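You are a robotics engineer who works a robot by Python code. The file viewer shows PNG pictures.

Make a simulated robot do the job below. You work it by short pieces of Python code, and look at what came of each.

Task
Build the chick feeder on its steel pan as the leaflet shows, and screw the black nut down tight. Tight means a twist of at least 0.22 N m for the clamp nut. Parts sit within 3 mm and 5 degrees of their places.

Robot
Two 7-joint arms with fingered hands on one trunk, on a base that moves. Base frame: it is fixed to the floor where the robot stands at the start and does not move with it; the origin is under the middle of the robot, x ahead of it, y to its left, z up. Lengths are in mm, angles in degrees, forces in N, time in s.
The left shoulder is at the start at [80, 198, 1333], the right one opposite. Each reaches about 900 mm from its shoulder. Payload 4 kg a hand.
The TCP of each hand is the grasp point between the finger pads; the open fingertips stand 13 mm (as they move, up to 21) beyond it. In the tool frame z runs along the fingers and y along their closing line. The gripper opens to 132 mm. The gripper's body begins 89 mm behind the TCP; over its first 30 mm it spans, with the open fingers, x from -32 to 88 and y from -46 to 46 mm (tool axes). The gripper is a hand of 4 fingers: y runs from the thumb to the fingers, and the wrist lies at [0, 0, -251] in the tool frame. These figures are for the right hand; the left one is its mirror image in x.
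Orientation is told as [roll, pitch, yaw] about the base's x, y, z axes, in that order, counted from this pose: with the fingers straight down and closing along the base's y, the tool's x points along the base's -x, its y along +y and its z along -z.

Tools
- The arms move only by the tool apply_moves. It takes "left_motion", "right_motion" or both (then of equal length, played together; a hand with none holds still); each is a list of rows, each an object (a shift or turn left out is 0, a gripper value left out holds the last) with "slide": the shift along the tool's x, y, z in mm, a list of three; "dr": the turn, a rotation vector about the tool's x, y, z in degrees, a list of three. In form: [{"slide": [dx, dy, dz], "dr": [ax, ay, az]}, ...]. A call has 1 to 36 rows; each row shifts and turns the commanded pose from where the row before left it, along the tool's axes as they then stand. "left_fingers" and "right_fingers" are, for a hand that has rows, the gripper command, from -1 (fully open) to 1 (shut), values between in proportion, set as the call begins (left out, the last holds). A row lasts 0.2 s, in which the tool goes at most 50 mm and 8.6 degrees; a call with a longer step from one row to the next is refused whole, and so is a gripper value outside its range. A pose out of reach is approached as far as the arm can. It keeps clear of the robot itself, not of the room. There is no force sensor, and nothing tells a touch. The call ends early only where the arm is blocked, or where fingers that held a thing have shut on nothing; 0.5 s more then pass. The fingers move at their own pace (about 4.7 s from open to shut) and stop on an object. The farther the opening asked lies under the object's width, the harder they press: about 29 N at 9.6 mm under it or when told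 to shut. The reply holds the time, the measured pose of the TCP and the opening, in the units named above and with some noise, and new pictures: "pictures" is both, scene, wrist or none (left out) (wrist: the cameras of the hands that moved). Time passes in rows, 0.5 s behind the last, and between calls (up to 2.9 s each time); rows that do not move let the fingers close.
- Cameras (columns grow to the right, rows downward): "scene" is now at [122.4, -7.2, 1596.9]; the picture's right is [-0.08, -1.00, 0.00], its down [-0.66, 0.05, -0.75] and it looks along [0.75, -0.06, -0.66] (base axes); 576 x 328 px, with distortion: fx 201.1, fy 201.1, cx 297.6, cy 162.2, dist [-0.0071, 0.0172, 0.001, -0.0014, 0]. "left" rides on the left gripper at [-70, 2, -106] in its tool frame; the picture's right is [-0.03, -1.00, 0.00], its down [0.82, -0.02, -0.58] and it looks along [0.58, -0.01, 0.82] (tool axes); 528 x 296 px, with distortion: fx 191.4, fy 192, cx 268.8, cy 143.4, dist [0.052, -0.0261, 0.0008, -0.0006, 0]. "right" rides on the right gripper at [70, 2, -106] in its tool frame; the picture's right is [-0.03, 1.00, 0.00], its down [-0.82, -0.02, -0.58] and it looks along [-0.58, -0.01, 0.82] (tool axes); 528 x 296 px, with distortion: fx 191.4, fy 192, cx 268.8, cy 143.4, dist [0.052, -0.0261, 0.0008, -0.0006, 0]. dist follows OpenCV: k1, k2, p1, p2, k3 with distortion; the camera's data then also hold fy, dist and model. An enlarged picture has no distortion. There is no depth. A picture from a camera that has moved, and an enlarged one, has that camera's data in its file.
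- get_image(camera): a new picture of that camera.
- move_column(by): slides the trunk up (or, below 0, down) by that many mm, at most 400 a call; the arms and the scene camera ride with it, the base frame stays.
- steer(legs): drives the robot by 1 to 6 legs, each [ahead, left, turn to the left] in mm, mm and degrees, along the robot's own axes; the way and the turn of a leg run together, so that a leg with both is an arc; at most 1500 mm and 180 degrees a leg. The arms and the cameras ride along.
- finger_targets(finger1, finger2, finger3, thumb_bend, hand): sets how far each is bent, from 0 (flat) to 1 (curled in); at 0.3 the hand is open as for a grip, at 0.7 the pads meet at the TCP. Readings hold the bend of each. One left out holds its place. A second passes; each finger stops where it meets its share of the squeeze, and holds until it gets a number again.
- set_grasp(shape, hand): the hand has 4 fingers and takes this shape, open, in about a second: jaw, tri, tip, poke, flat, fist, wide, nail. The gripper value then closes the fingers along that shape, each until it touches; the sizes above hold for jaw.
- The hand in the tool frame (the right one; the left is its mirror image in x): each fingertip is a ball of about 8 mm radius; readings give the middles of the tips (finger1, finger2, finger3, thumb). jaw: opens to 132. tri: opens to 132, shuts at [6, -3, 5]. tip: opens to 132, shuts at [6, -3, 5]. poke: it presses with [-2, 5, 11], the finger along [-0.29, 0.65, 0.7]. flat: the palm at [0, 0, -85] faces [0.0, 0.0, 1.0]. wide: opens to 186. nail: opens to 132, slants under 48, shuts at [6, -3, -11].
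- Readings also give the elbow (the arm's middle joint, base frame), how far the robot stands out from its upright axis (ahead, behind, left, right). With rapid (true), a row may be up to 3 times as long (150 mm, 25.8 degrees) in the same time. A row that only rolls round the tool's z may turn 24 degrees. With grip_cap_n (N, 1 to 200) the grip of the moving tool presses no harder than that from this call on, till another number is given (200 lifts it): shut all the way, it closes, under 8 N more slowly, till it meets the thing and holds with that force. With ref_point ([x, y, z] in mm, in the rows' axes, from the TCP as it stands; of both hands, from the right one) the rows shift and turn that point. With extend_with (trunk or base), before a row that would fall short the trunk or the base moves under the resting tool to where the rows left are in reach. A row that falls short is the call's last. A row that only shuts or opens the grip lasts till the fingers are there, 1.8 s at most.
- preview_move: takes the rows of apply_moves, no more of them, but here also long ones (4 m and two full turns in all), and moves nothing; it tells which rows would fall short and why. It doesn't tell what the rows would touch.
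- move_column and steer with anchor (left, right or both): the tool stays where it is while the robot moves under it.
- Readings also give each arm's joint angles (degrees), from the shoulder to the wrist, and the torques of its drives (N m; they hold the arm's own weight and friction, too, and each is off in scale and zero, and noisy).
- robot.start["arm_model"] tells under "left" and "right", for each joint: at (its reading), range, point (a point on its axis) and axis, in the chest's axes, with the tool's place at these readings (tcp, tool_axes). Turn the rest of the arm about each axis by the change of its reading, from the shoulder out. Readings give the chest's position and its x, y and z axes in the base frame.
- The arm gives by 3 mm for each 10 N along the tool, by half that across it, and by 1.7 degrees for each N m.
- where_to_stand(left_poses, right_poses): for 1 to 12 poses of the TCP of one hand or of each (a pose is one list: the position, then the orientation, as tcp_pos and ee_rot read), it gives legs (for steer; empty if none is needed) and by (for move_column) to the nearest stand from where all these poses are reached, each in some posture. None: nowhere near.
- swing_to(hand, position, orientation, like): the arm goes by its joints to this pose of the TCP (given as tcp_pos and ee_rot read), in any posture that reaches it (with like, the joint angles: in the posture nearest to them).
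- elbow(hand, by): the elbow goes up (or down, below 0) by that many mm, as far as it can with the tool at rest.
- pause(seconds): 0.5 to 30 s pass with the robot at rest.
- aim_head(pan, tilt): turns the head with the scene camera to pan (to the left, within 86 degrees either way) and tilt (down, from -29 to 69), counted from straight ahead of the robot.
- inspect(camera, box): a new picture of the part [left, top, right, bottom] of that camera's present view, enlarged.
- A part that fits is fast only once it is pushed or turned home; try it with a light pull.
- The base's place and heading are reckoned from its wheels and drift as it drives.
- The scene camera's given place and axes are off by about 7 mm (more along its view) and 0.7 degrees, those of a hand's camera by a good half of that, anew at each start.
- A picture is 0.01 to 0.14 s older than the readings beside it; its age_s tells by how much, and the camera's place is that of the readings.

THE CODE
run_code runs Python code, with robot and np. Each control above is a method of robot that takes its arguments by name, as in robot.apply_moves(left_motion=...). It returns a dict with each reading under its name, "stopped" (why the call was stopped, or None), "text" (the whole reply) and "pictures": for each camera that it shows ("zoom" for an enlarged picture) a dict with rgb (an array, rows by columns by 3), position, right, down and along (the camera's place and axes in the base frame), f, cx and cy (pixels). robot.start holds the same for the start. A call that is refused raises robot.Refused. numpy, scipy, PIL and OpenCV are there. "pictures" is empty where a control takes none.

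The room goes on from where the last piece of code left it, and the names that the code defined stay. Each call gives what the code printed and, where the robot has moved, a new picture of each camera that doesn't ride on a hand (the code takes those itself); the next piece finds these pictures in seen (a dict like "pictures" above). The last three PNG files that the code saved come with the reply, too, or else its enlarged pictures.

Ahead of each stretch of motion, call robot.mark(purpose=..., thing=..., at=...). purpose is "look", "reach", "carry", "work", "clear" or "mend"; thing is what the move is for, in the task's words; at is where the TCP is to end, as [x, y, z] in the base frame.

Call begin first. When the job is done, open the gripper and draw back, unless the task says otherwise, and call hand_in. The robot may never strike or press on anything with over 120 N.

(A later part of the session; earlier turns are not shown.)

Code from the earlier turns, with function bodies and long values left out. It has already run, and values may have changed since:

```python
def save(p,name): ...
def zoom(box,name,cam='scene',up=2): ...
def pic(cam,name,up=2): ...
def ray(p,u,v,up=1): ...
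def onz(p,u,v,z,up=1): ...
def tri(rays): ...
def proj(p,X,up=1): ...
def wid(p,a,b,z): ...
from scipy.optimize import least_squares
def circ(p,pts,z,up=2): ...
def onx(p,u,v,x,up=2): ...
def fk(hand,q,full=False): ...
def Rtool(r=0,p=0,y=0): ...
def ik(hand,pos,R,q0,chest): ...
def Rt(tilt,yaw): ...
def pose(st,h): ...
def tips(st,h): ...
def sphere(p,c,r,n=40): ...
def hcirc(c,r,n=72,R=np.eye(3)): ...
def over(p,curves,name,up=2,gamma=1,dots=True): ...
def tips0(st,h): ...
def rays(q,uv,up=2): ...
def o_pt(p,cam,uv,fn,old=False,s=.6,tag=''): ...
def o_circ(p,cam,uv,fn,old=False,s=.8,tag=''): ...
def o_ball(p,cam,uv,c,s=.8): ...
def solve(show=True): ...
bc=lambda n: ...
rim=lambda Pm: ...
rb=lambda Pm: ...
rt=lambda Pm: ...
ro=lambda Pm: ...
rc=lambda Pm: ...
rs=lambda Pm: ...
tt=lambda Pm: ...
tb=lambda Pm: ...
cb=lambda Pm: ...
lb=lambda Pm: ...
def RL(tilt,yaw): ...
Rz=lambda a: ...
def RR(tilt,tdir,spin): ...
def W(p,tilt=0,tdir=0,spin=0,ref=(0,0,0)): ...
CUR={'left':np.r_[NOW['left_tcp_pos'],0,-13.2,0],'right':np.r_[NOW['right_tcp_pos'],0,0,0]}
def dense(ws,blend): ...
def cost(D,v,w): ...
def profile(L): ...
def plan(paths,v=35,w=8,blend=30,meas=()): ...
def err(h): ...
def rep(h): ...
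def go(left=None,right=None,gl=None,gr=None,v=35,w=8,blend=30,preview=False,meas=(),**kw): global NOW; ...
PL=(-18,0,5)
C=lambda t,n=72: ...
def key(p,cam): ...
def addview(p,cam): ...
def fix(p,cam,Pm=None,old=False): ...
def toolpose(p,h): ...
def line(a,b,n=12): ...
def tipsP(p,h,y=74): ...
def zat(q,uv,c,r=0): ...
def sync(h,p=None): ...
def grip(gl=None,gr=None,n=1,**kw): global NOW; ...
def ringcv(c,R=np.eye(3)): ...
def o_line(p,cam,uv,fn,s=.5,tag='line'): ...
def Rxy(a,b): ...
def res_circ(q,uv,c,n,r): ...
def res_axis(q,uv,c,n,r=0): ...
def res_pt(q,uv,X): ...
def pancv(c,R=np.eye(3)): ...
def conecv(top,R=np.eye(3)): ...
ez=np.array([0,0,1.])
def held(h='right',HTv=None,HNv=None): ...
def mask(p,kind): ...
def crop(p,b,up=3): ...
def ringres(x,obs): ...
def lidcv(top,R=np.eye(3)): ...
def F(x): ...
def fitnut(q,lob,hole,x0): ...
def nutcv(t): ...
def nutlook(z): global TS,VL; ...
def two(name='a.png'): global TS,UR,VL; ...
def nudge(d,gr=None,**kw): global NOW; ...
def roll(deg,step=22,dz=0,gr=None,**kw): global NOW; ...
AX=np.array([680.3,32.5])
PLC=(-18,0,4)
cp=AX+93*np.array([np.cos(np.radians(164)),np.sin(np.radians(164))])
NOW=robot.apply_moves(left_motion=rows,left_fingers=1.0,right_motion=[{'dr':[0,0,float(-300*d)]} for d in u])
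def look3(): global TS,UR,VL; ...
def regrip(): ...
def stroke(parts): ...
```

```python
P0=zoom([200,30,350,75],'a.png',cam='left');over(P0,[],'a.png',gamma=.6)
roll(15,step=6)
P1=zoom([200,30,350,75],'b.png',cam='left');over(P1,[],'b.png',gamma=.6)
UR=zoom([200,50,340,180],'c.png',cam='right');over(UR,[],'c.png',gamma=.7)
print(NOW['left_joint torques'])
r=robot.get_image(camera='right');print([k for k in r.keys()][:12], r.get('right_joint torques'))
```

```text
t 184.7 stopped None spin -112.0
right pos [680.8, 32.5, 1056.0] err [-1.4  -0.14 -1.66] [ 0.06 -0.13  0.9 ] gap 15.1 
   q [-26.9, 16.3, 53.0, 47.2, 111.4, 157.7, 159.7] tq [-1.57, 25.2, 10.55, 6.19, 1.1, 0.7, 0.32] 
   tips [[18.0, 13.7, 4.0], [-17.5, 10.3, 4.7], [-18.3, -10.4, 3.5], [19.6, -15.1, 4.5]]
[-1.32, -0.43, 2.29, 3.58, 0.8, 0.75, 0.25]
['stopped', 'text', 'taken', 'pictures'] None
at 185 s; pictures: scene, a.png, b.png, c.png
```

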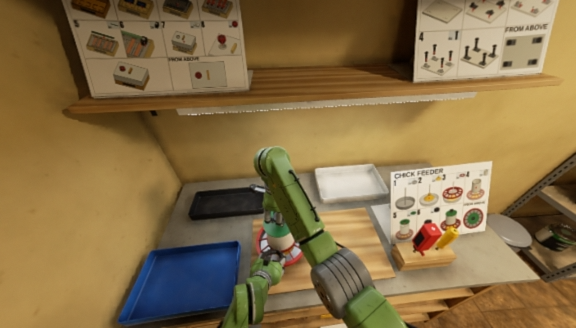

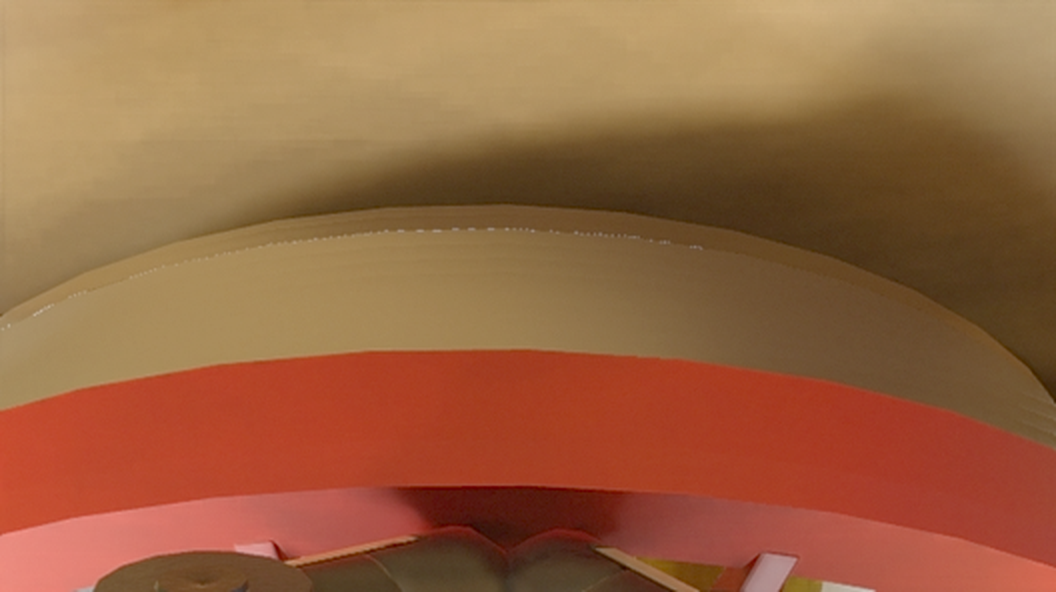

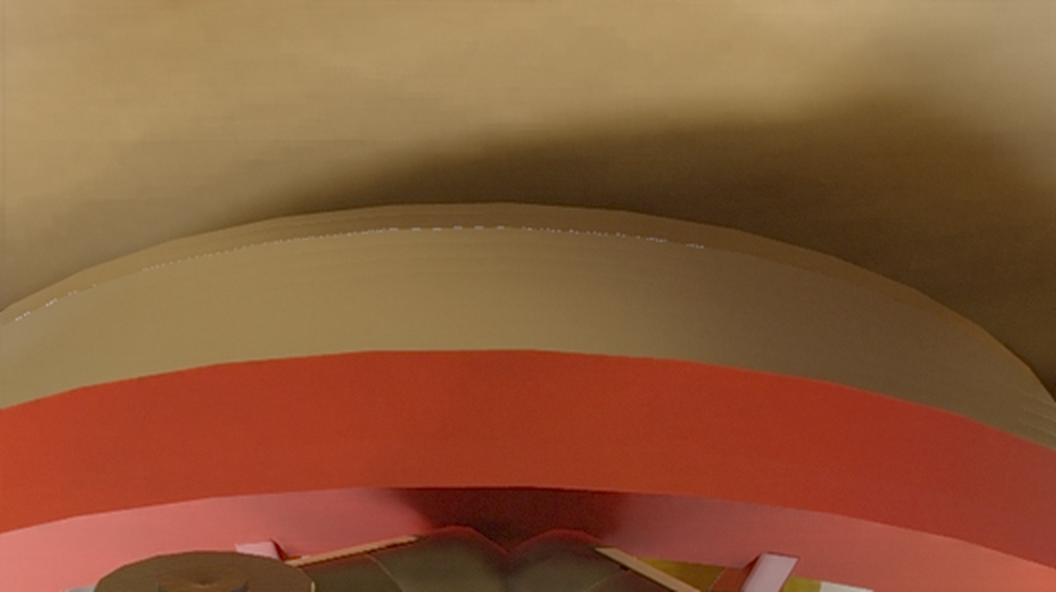

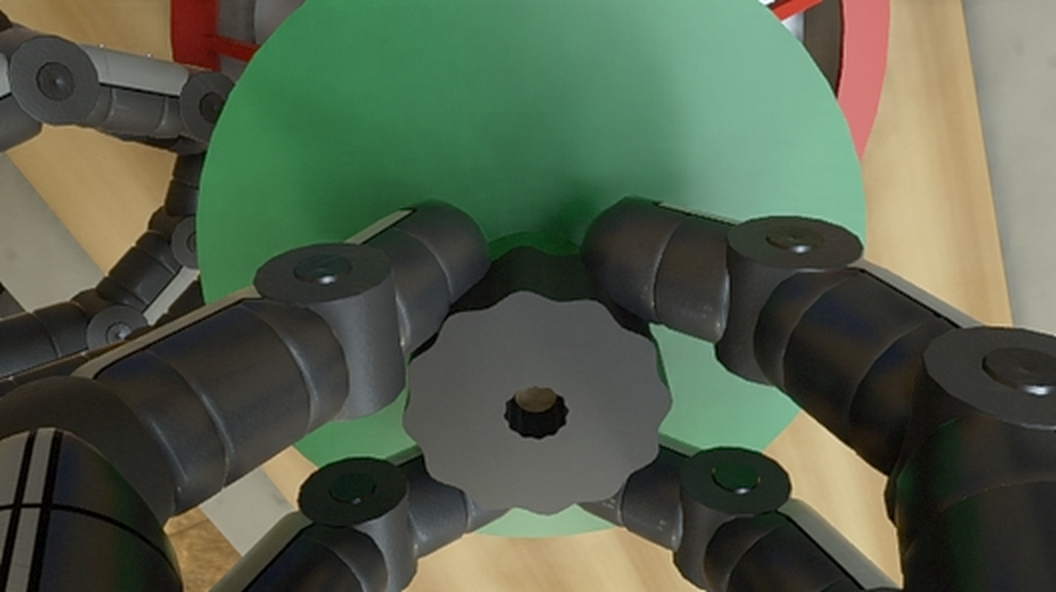

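```python
wl=CUR['left'].copy();wl[2]-=2.5
go(left=[wl],v=3)
P0=zoom([200,30,350,75],'a.png',cam='left');over(P0,[],'a.png',gamma=.6)
roll(11,step=5,dz=1.0)
P1=zoom([200,30,350,75],'b.png',cam='left');over(P1,[],'b.png',gamma=.6)
UR=zoom([200,50,340,180],'c.png',cam='right');over(UR,[],'c.png',gamma=.7)
print(NOW['left_joint torques'])
```

```text
t 185.8 stopped None chest [149.3, 0.3, 1390.1]
left pos [600.6, 55.3, 930.3] err [-0.56  0.32  6.57] [ 0.34 -0.31  0.13] gap 0.3 
   q [-25.5, -23.5, 4.8, 122.7, 152.9, 68.6, 81.7] tq [-0.73, -2.44, 0.45, 1.57, 0.86, 1.18, 0.15] 
   tips [[-18.0, 3.3, 3.8], [18.6, 5.1, 5.4], [18.1, -5.1, 5.5], [-18.0, -5.7, 3.2]]
t 187.1 stopped None spin -123.0
right pos [680.9, 31.8, 1055.1] err [-1.3  -0.84 -1.56] [-0.25 -0.2   1.1 ] gap 15.4 
   q [-27.0, 16.8, 50.8, 49.6, 108.9, 160.2, 168.2] tq [-1.6, 24.58, 10.27, 5.7, 1.21, 0.96, 0.41] 
   tips [[18.0, 13.7, 4.0], [-17.5, 10.3, 4.7], [-18.3, -10.4, 3.5], [18.3, -15.1, 4.3]]
[-1.04, -1.94, 0.73, 1.75, 0.75, 1.18, 0.15]
at 187 s; pictures: scene, a.png, b.png, c.png
```

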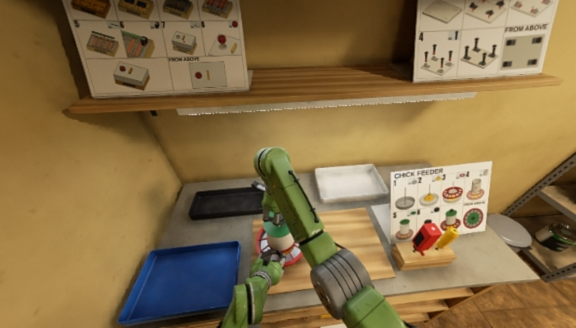

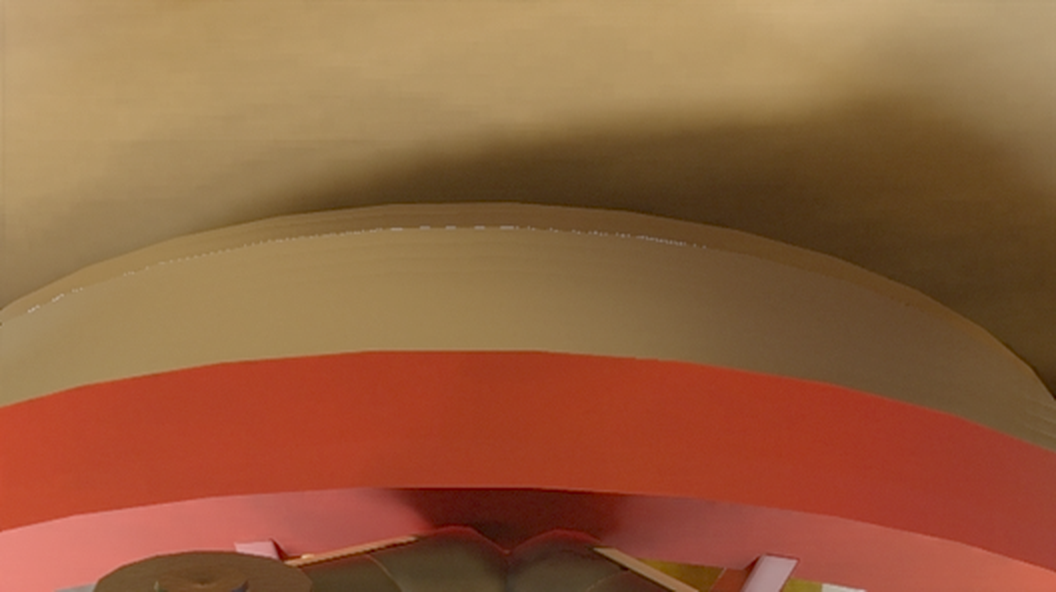

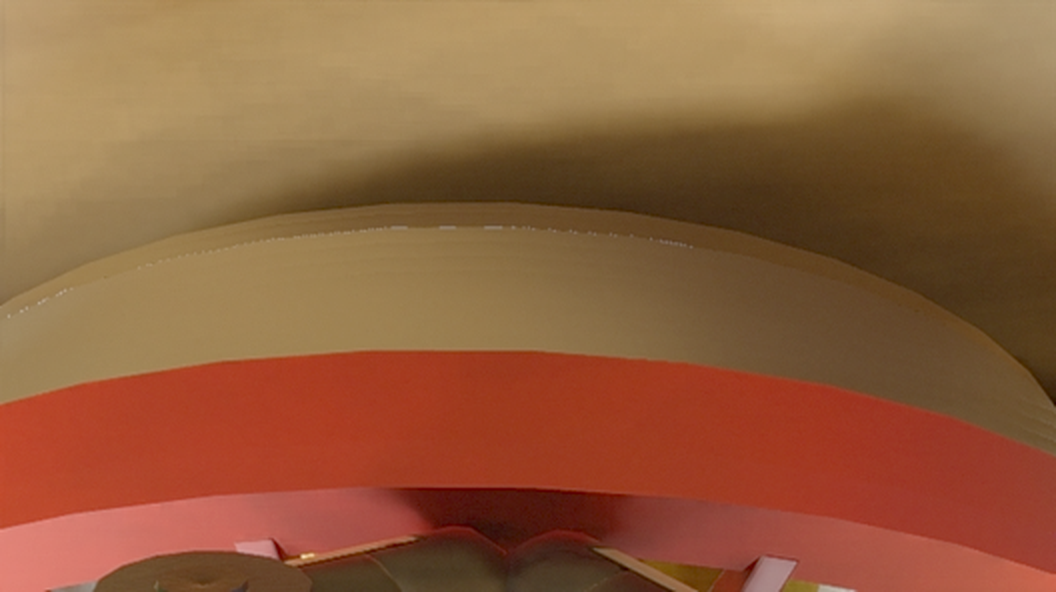

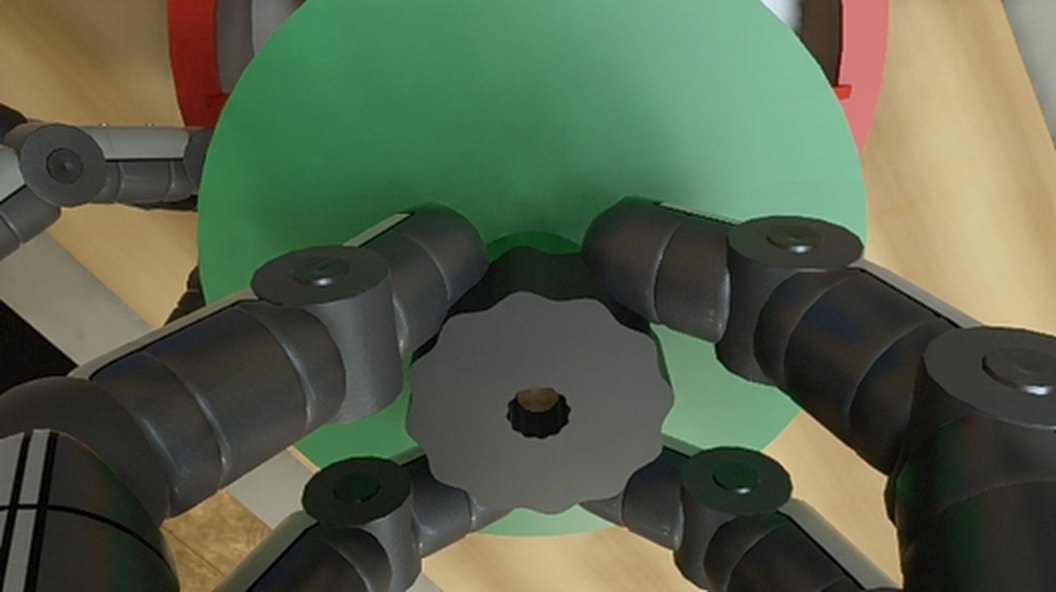

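```python
robot.mark(purpose='clear',thing='black nut and chick feeder',at=[610,-170,1095])
grip(gr=40)
c0=CUR['right'].copy();l0=CUR['left'].copy()
wr=[c0+[0,0,48,0,0,0],W([610,-170,1095],0,3,-60)]
wl=[l0+[-6,2,32,0,0,0],W([cp[0]-24,cp[1]+30,985],46,-16,164,PLC),W([600,235,1060],32,-38,142,PL)]
_=go(left=wl,right=wr,preview=True,v=22,blend=[14,30])
go(left=wl,right=wr,v=22,blend=[14,30],gl=100,gr=132)
F1=zoom([250,200,315,270],'a.png');F2=zoom([140,20,300,200],'b.png',cam='left');F3=pic('right','c.png')
```

```text
t 188.5 stopped None
right pos [680.4, 33.1, 1054.2] err [-1.8   0.46 -2.46] [-0.19 -0.11  0.6 ] gap 42.2 
   q [-27.0, 17.1, 50.5, 49.6, 108.8, 160.5, 168.6] tq [0.43, 22.72, 9.48, 5.57, 0.02, 0.03, 0.01] 
   tips [[18.6, 28.6, 5.6], [-17.8, 27.8, 5.1], [-17.7, -29.0, 4.5], [17.8, -28.2, 5.1]]
   bend [0.58, 0.58, 0.57, 0.57]
rows [14, 14] right hand would fall short: row 10, 11, 12, 13 (row 10: joint 3, 6 at its end (1 is at the shoulder); short by 9.0 mm and 2.0 degrees; no clear posture reaches the last pose from here; it does with the base -71.0 mm ahead and 71.0 to the left; it does with the tool turned by [15.0, -4.0, 0.0] degrees about the base axes; with extend_with the robot looks for a place from which the rows are in reach)
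left fingertips at the last pose, as now bent (base frame): [[597.0, 232.0, 1062.0], [620.0, 211.0, 1080.0], [626.0, 219.0, 1080.0], [602.0, 239.0, 1062.0]]
right fingertips at the last pose, as now bent (base frame): [[624.0, -140.0, 1089.0], [643.0, -171.0, 1089.0], [593.0, -200.0, 1089.0], [576.0, -168.0, 1089.0]]
t 191.3 stopped None chest [149.8, -0.0, 1389.7]
left pos [595.1, 174.6, 1048.6] err [-14.84 -52.63 -25.18] [-2.66 -4.24  8.21] gap 96.9 
   q [12.3, -24.8, 32.1, 123.8, 159.9, 125.7, 14.6] tq [-0.49, 5.16, 8.31, 6.52, 0.17, -0.08, 0.06] 
   tips [[-18.0, 57.6, 4.8], [18.5, 58.4, 4.6], [17.9, -57.8, 4.8], [-17.9, -58.6, 4.9]]
right pos [634.1, -100.7, 1096.2] err [24.1 69.3  1.2] [  0.28   0.1  -20.5 ] gap 131.9 
   q [-13.2, -15.0, 96.4, 36.2, 107.9, 162.0, 111.5] tq [-0.09, 16.09, 9.29, 5.16, 0.04, 0.02, 0.05] 
   tips [[17.6, 73.4, 6.1], [-18.2, 74.0, 5.2], [-17.7, -74.6, 4.8], [18.3, -73.3, 5.7]]
at 191 s; pictures: scene, a.png, b.png, c.png
```

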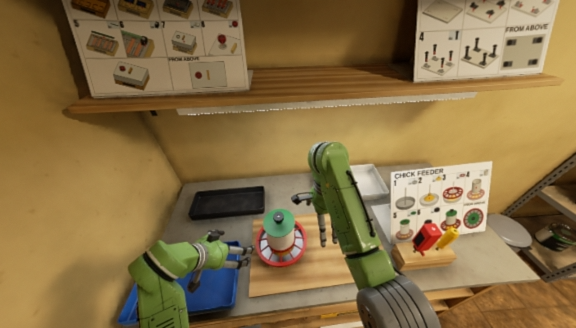

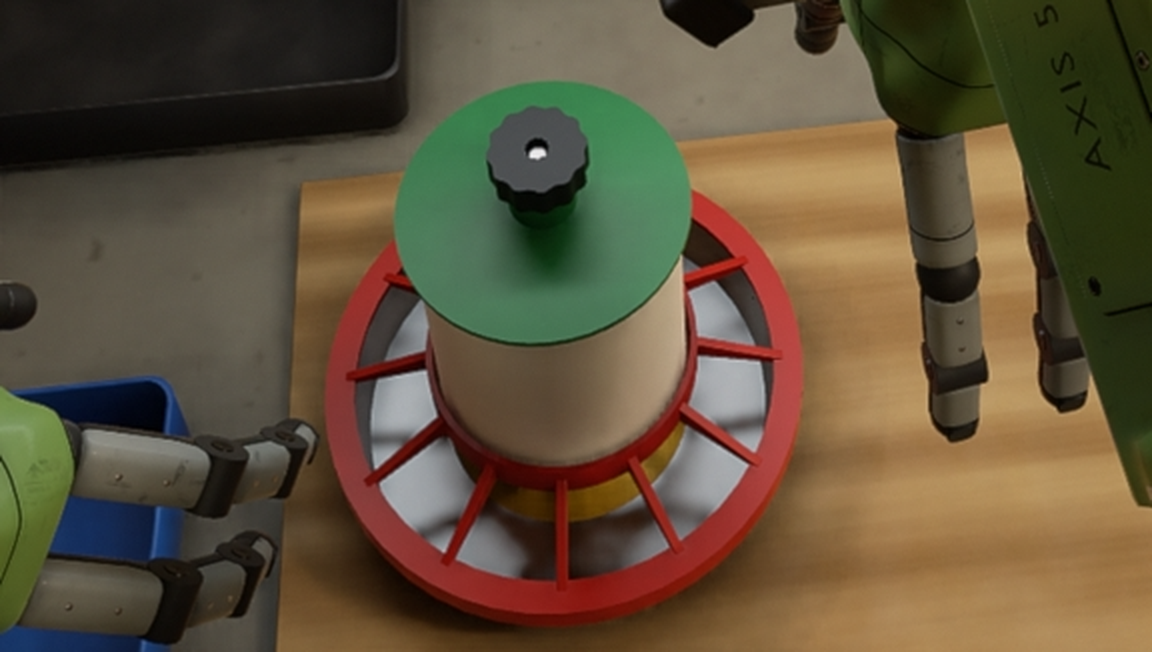

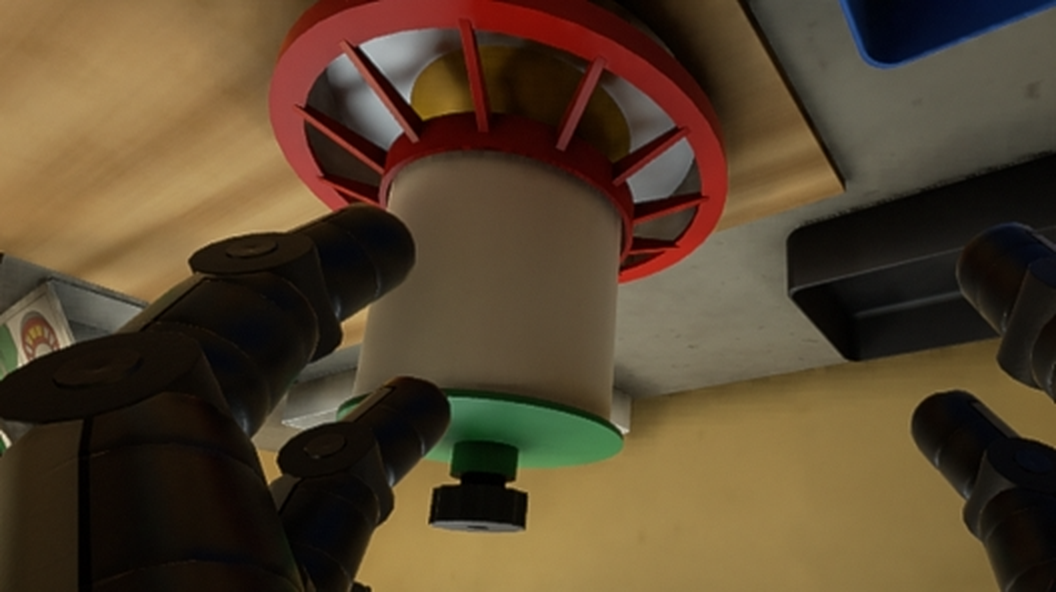

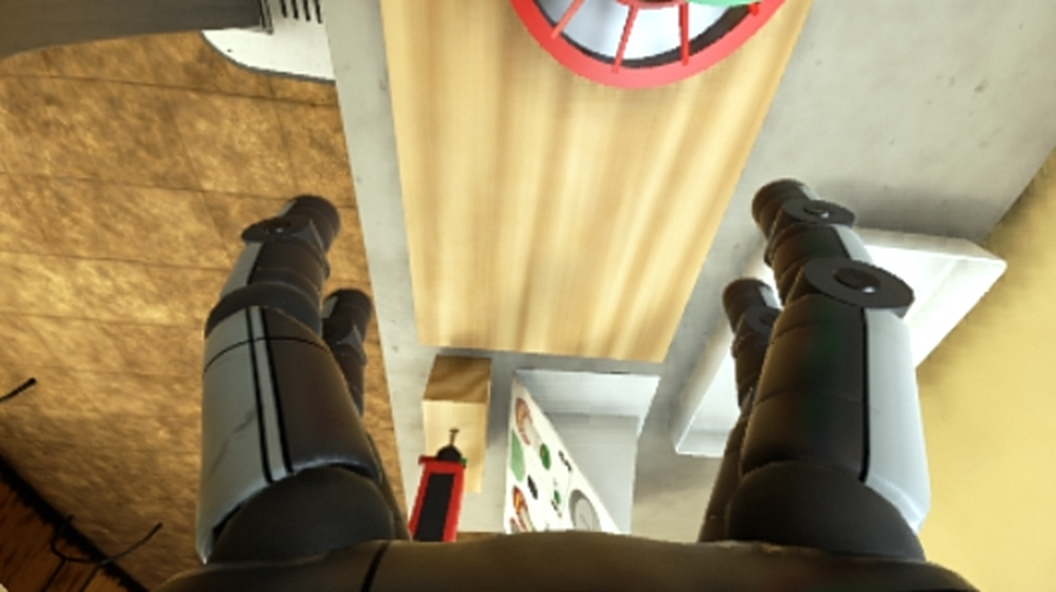

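```python
F4=zoom([180,135,240,190],'a.png',cam='left');over(F4,[],'a.png',gamma=.55)
F5=zoom([145,15,290,165],'b.png',cam='left');over(F5,[],'b.png',gamma=.7)
F6=zoom([254,226,310,269],'c.png')
```

```text
at 191 s; pictures: a.png, b.png, c.png
```

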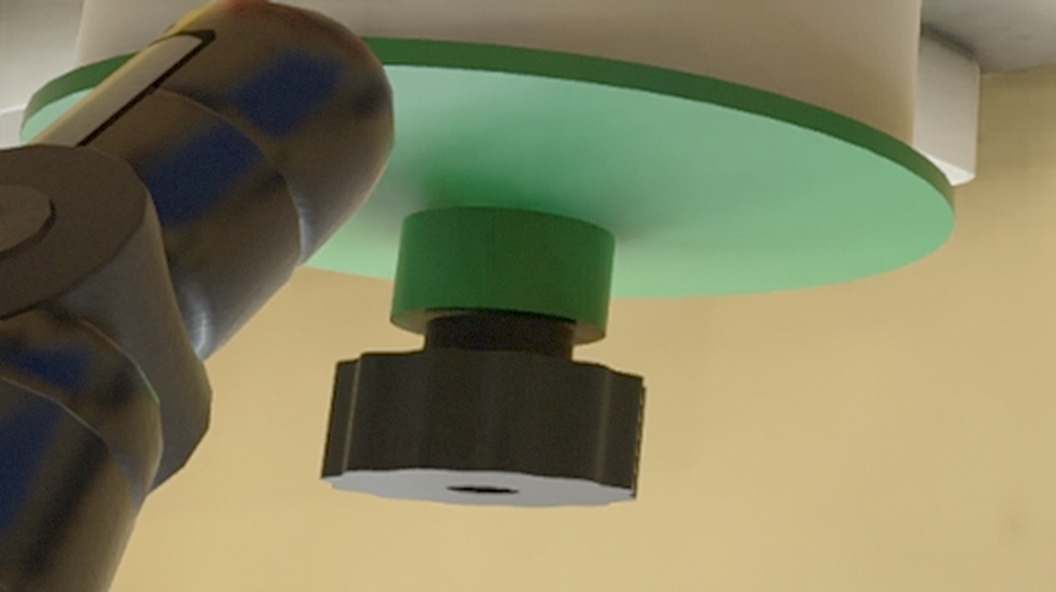

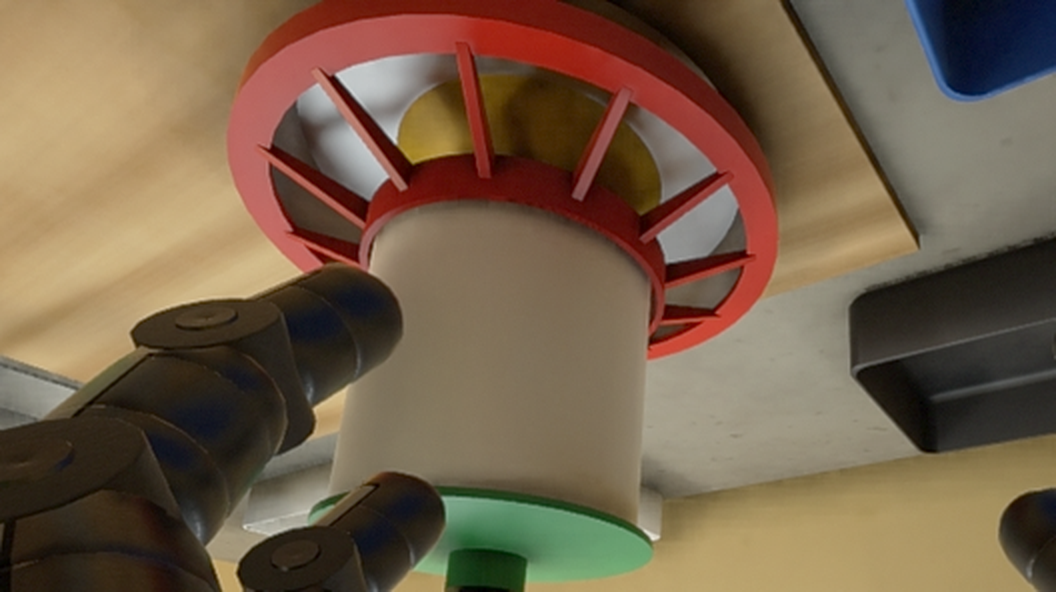

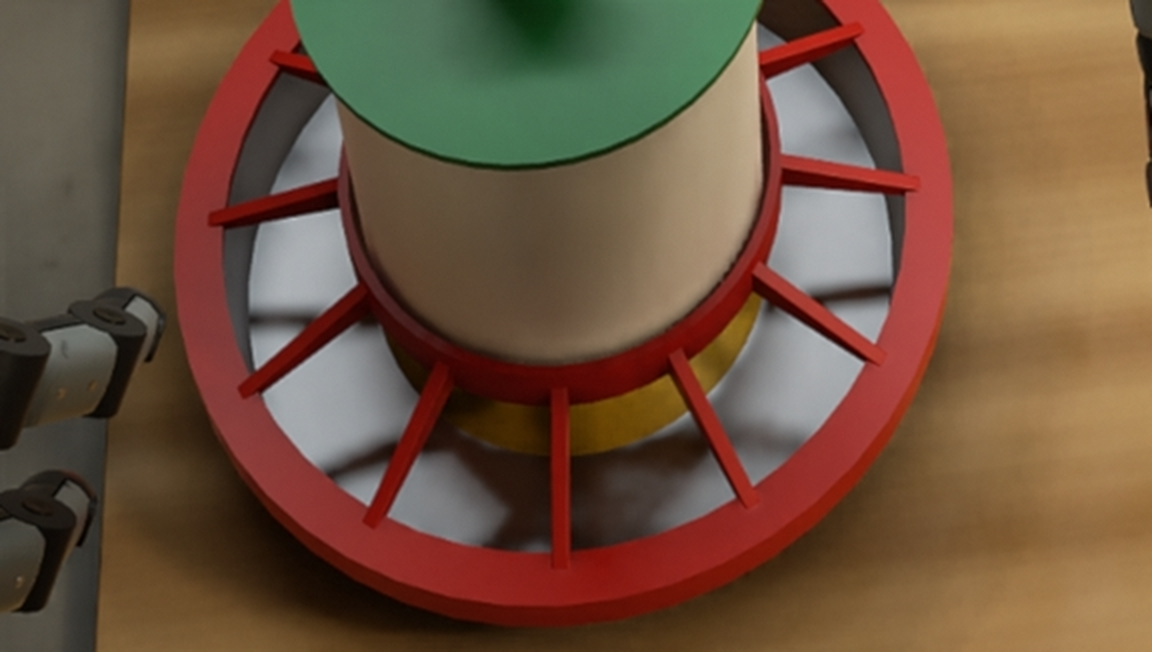

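```python
s1=fix(F1,'scene');s6=fix(F6,'scene');l4=fix(F4,'left');l5=fix(F5,'left')
N,e=tri([ray(s1,537,149.5,2),ray(l4,482,489,2)]);print('nut top',N,e)
obs=[(s6,'ro',[(174,265),(240,455),(400,581),(545,606),(700,573),(880,420),(953,235),(900,35)]),(l5,'ro',[(226,140),(290,45),(440,14),(600,50),(730,135),(779,235),(700,342),(270,242)])]
s=least_squares(ringres,[*AX,892.7,0,0],args=(obs,));print('ring',s.x,'off',s.x[:2]-N[:2],np.abs(s.fun).max())
def F(x):
    n=Rxy(*x[3:5])[:,2];return np.r_[res_circ(s1,[(394,220),(555,81),(692,205),(535,342)],x[:3],n,56.1),res_circ(l4,[(400,65),(600,80),(800,125),(955,218),(680,298),(20,135)],x[:3],n,56.1)]
s=least_squares(F,[*AX,1028,0,0]);print('lid',s.x,'off',s.x[:2]-N[:2],np.abs(s.fun).max())
def F(x):
    c=np.r_[x[:2],970];return np.r_[res_axis(l4,[(81,35),(917,80)],c,ez,x[2]),res_axis(l5,[(336,460),(646,350),(641,480)],c,ez,x[2]),res_axis(s6,[(343,140),(759,60)],c,ez,x[2])]
s=least_squares(F,[*AX,51.3]);print('tube',s.x,'off',s.x[:2]-N[:2],np.abs(s.fun).max())
def F(x): return np.r_[res_circ(s6,[(570,456),(460,429),(680,418),(760,305)],x,ez,52),res_circ(l5,[(397,140),(440,85),(510,73),(600,103),(662,195)],x,ez,52)]
s=least_squares(F,[*AX,872]);print('cone',s.x,'off',s.x[:2]-N[:2],np.abs(s.fun).max())
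_=pic('scene','a.png')
```

```text
nut top [ 681.51   34.99 1064.68] [np.float64(0.4344516296709045), np.float64(0.4344516296709827)]
ring [681.63  34.56 894.32   0.6    0.58] off [ 0.12 -0.43] 1.1282894363472489
lid [ 681.23   34.99 1029.33   -0.89    0.49] off [-0.28  0.01] 0.5709152623283765
tube [681.33  34.32  50.93] off [-0.19 -0.67] 0.7367627627126865
cone [682.34  34.72 874.4 ] off [ 0.83 -0.27] 1.0818842003067566
at 191 s; pictures: a.png
```

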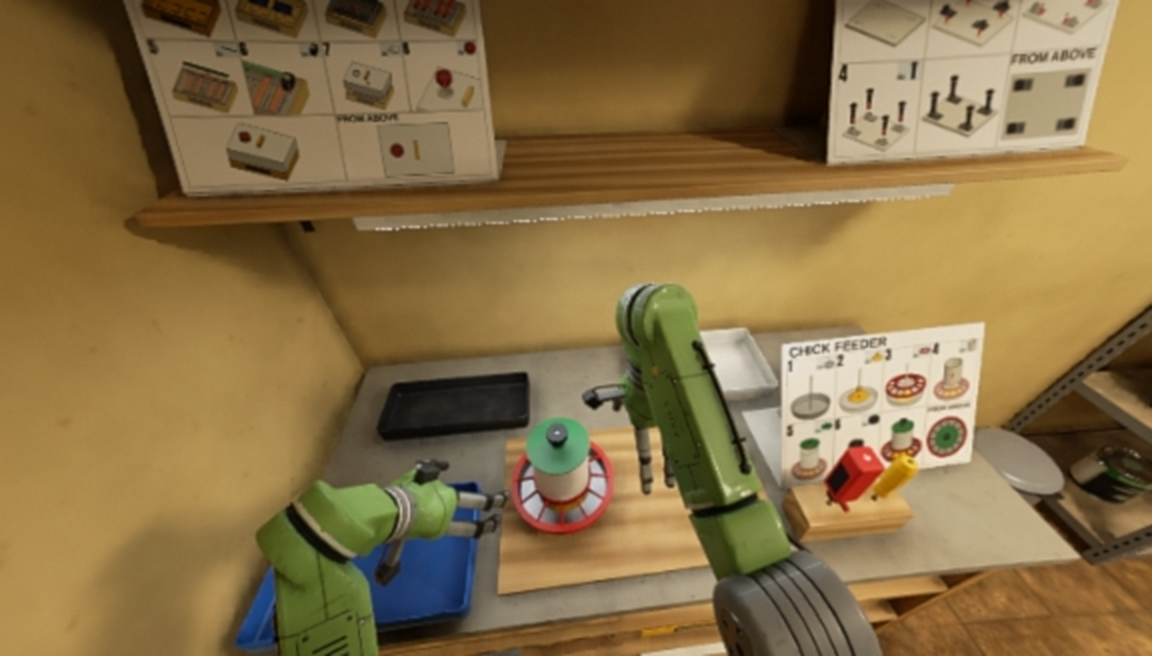

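Request:
hand_in()

```text
Handed in.
```

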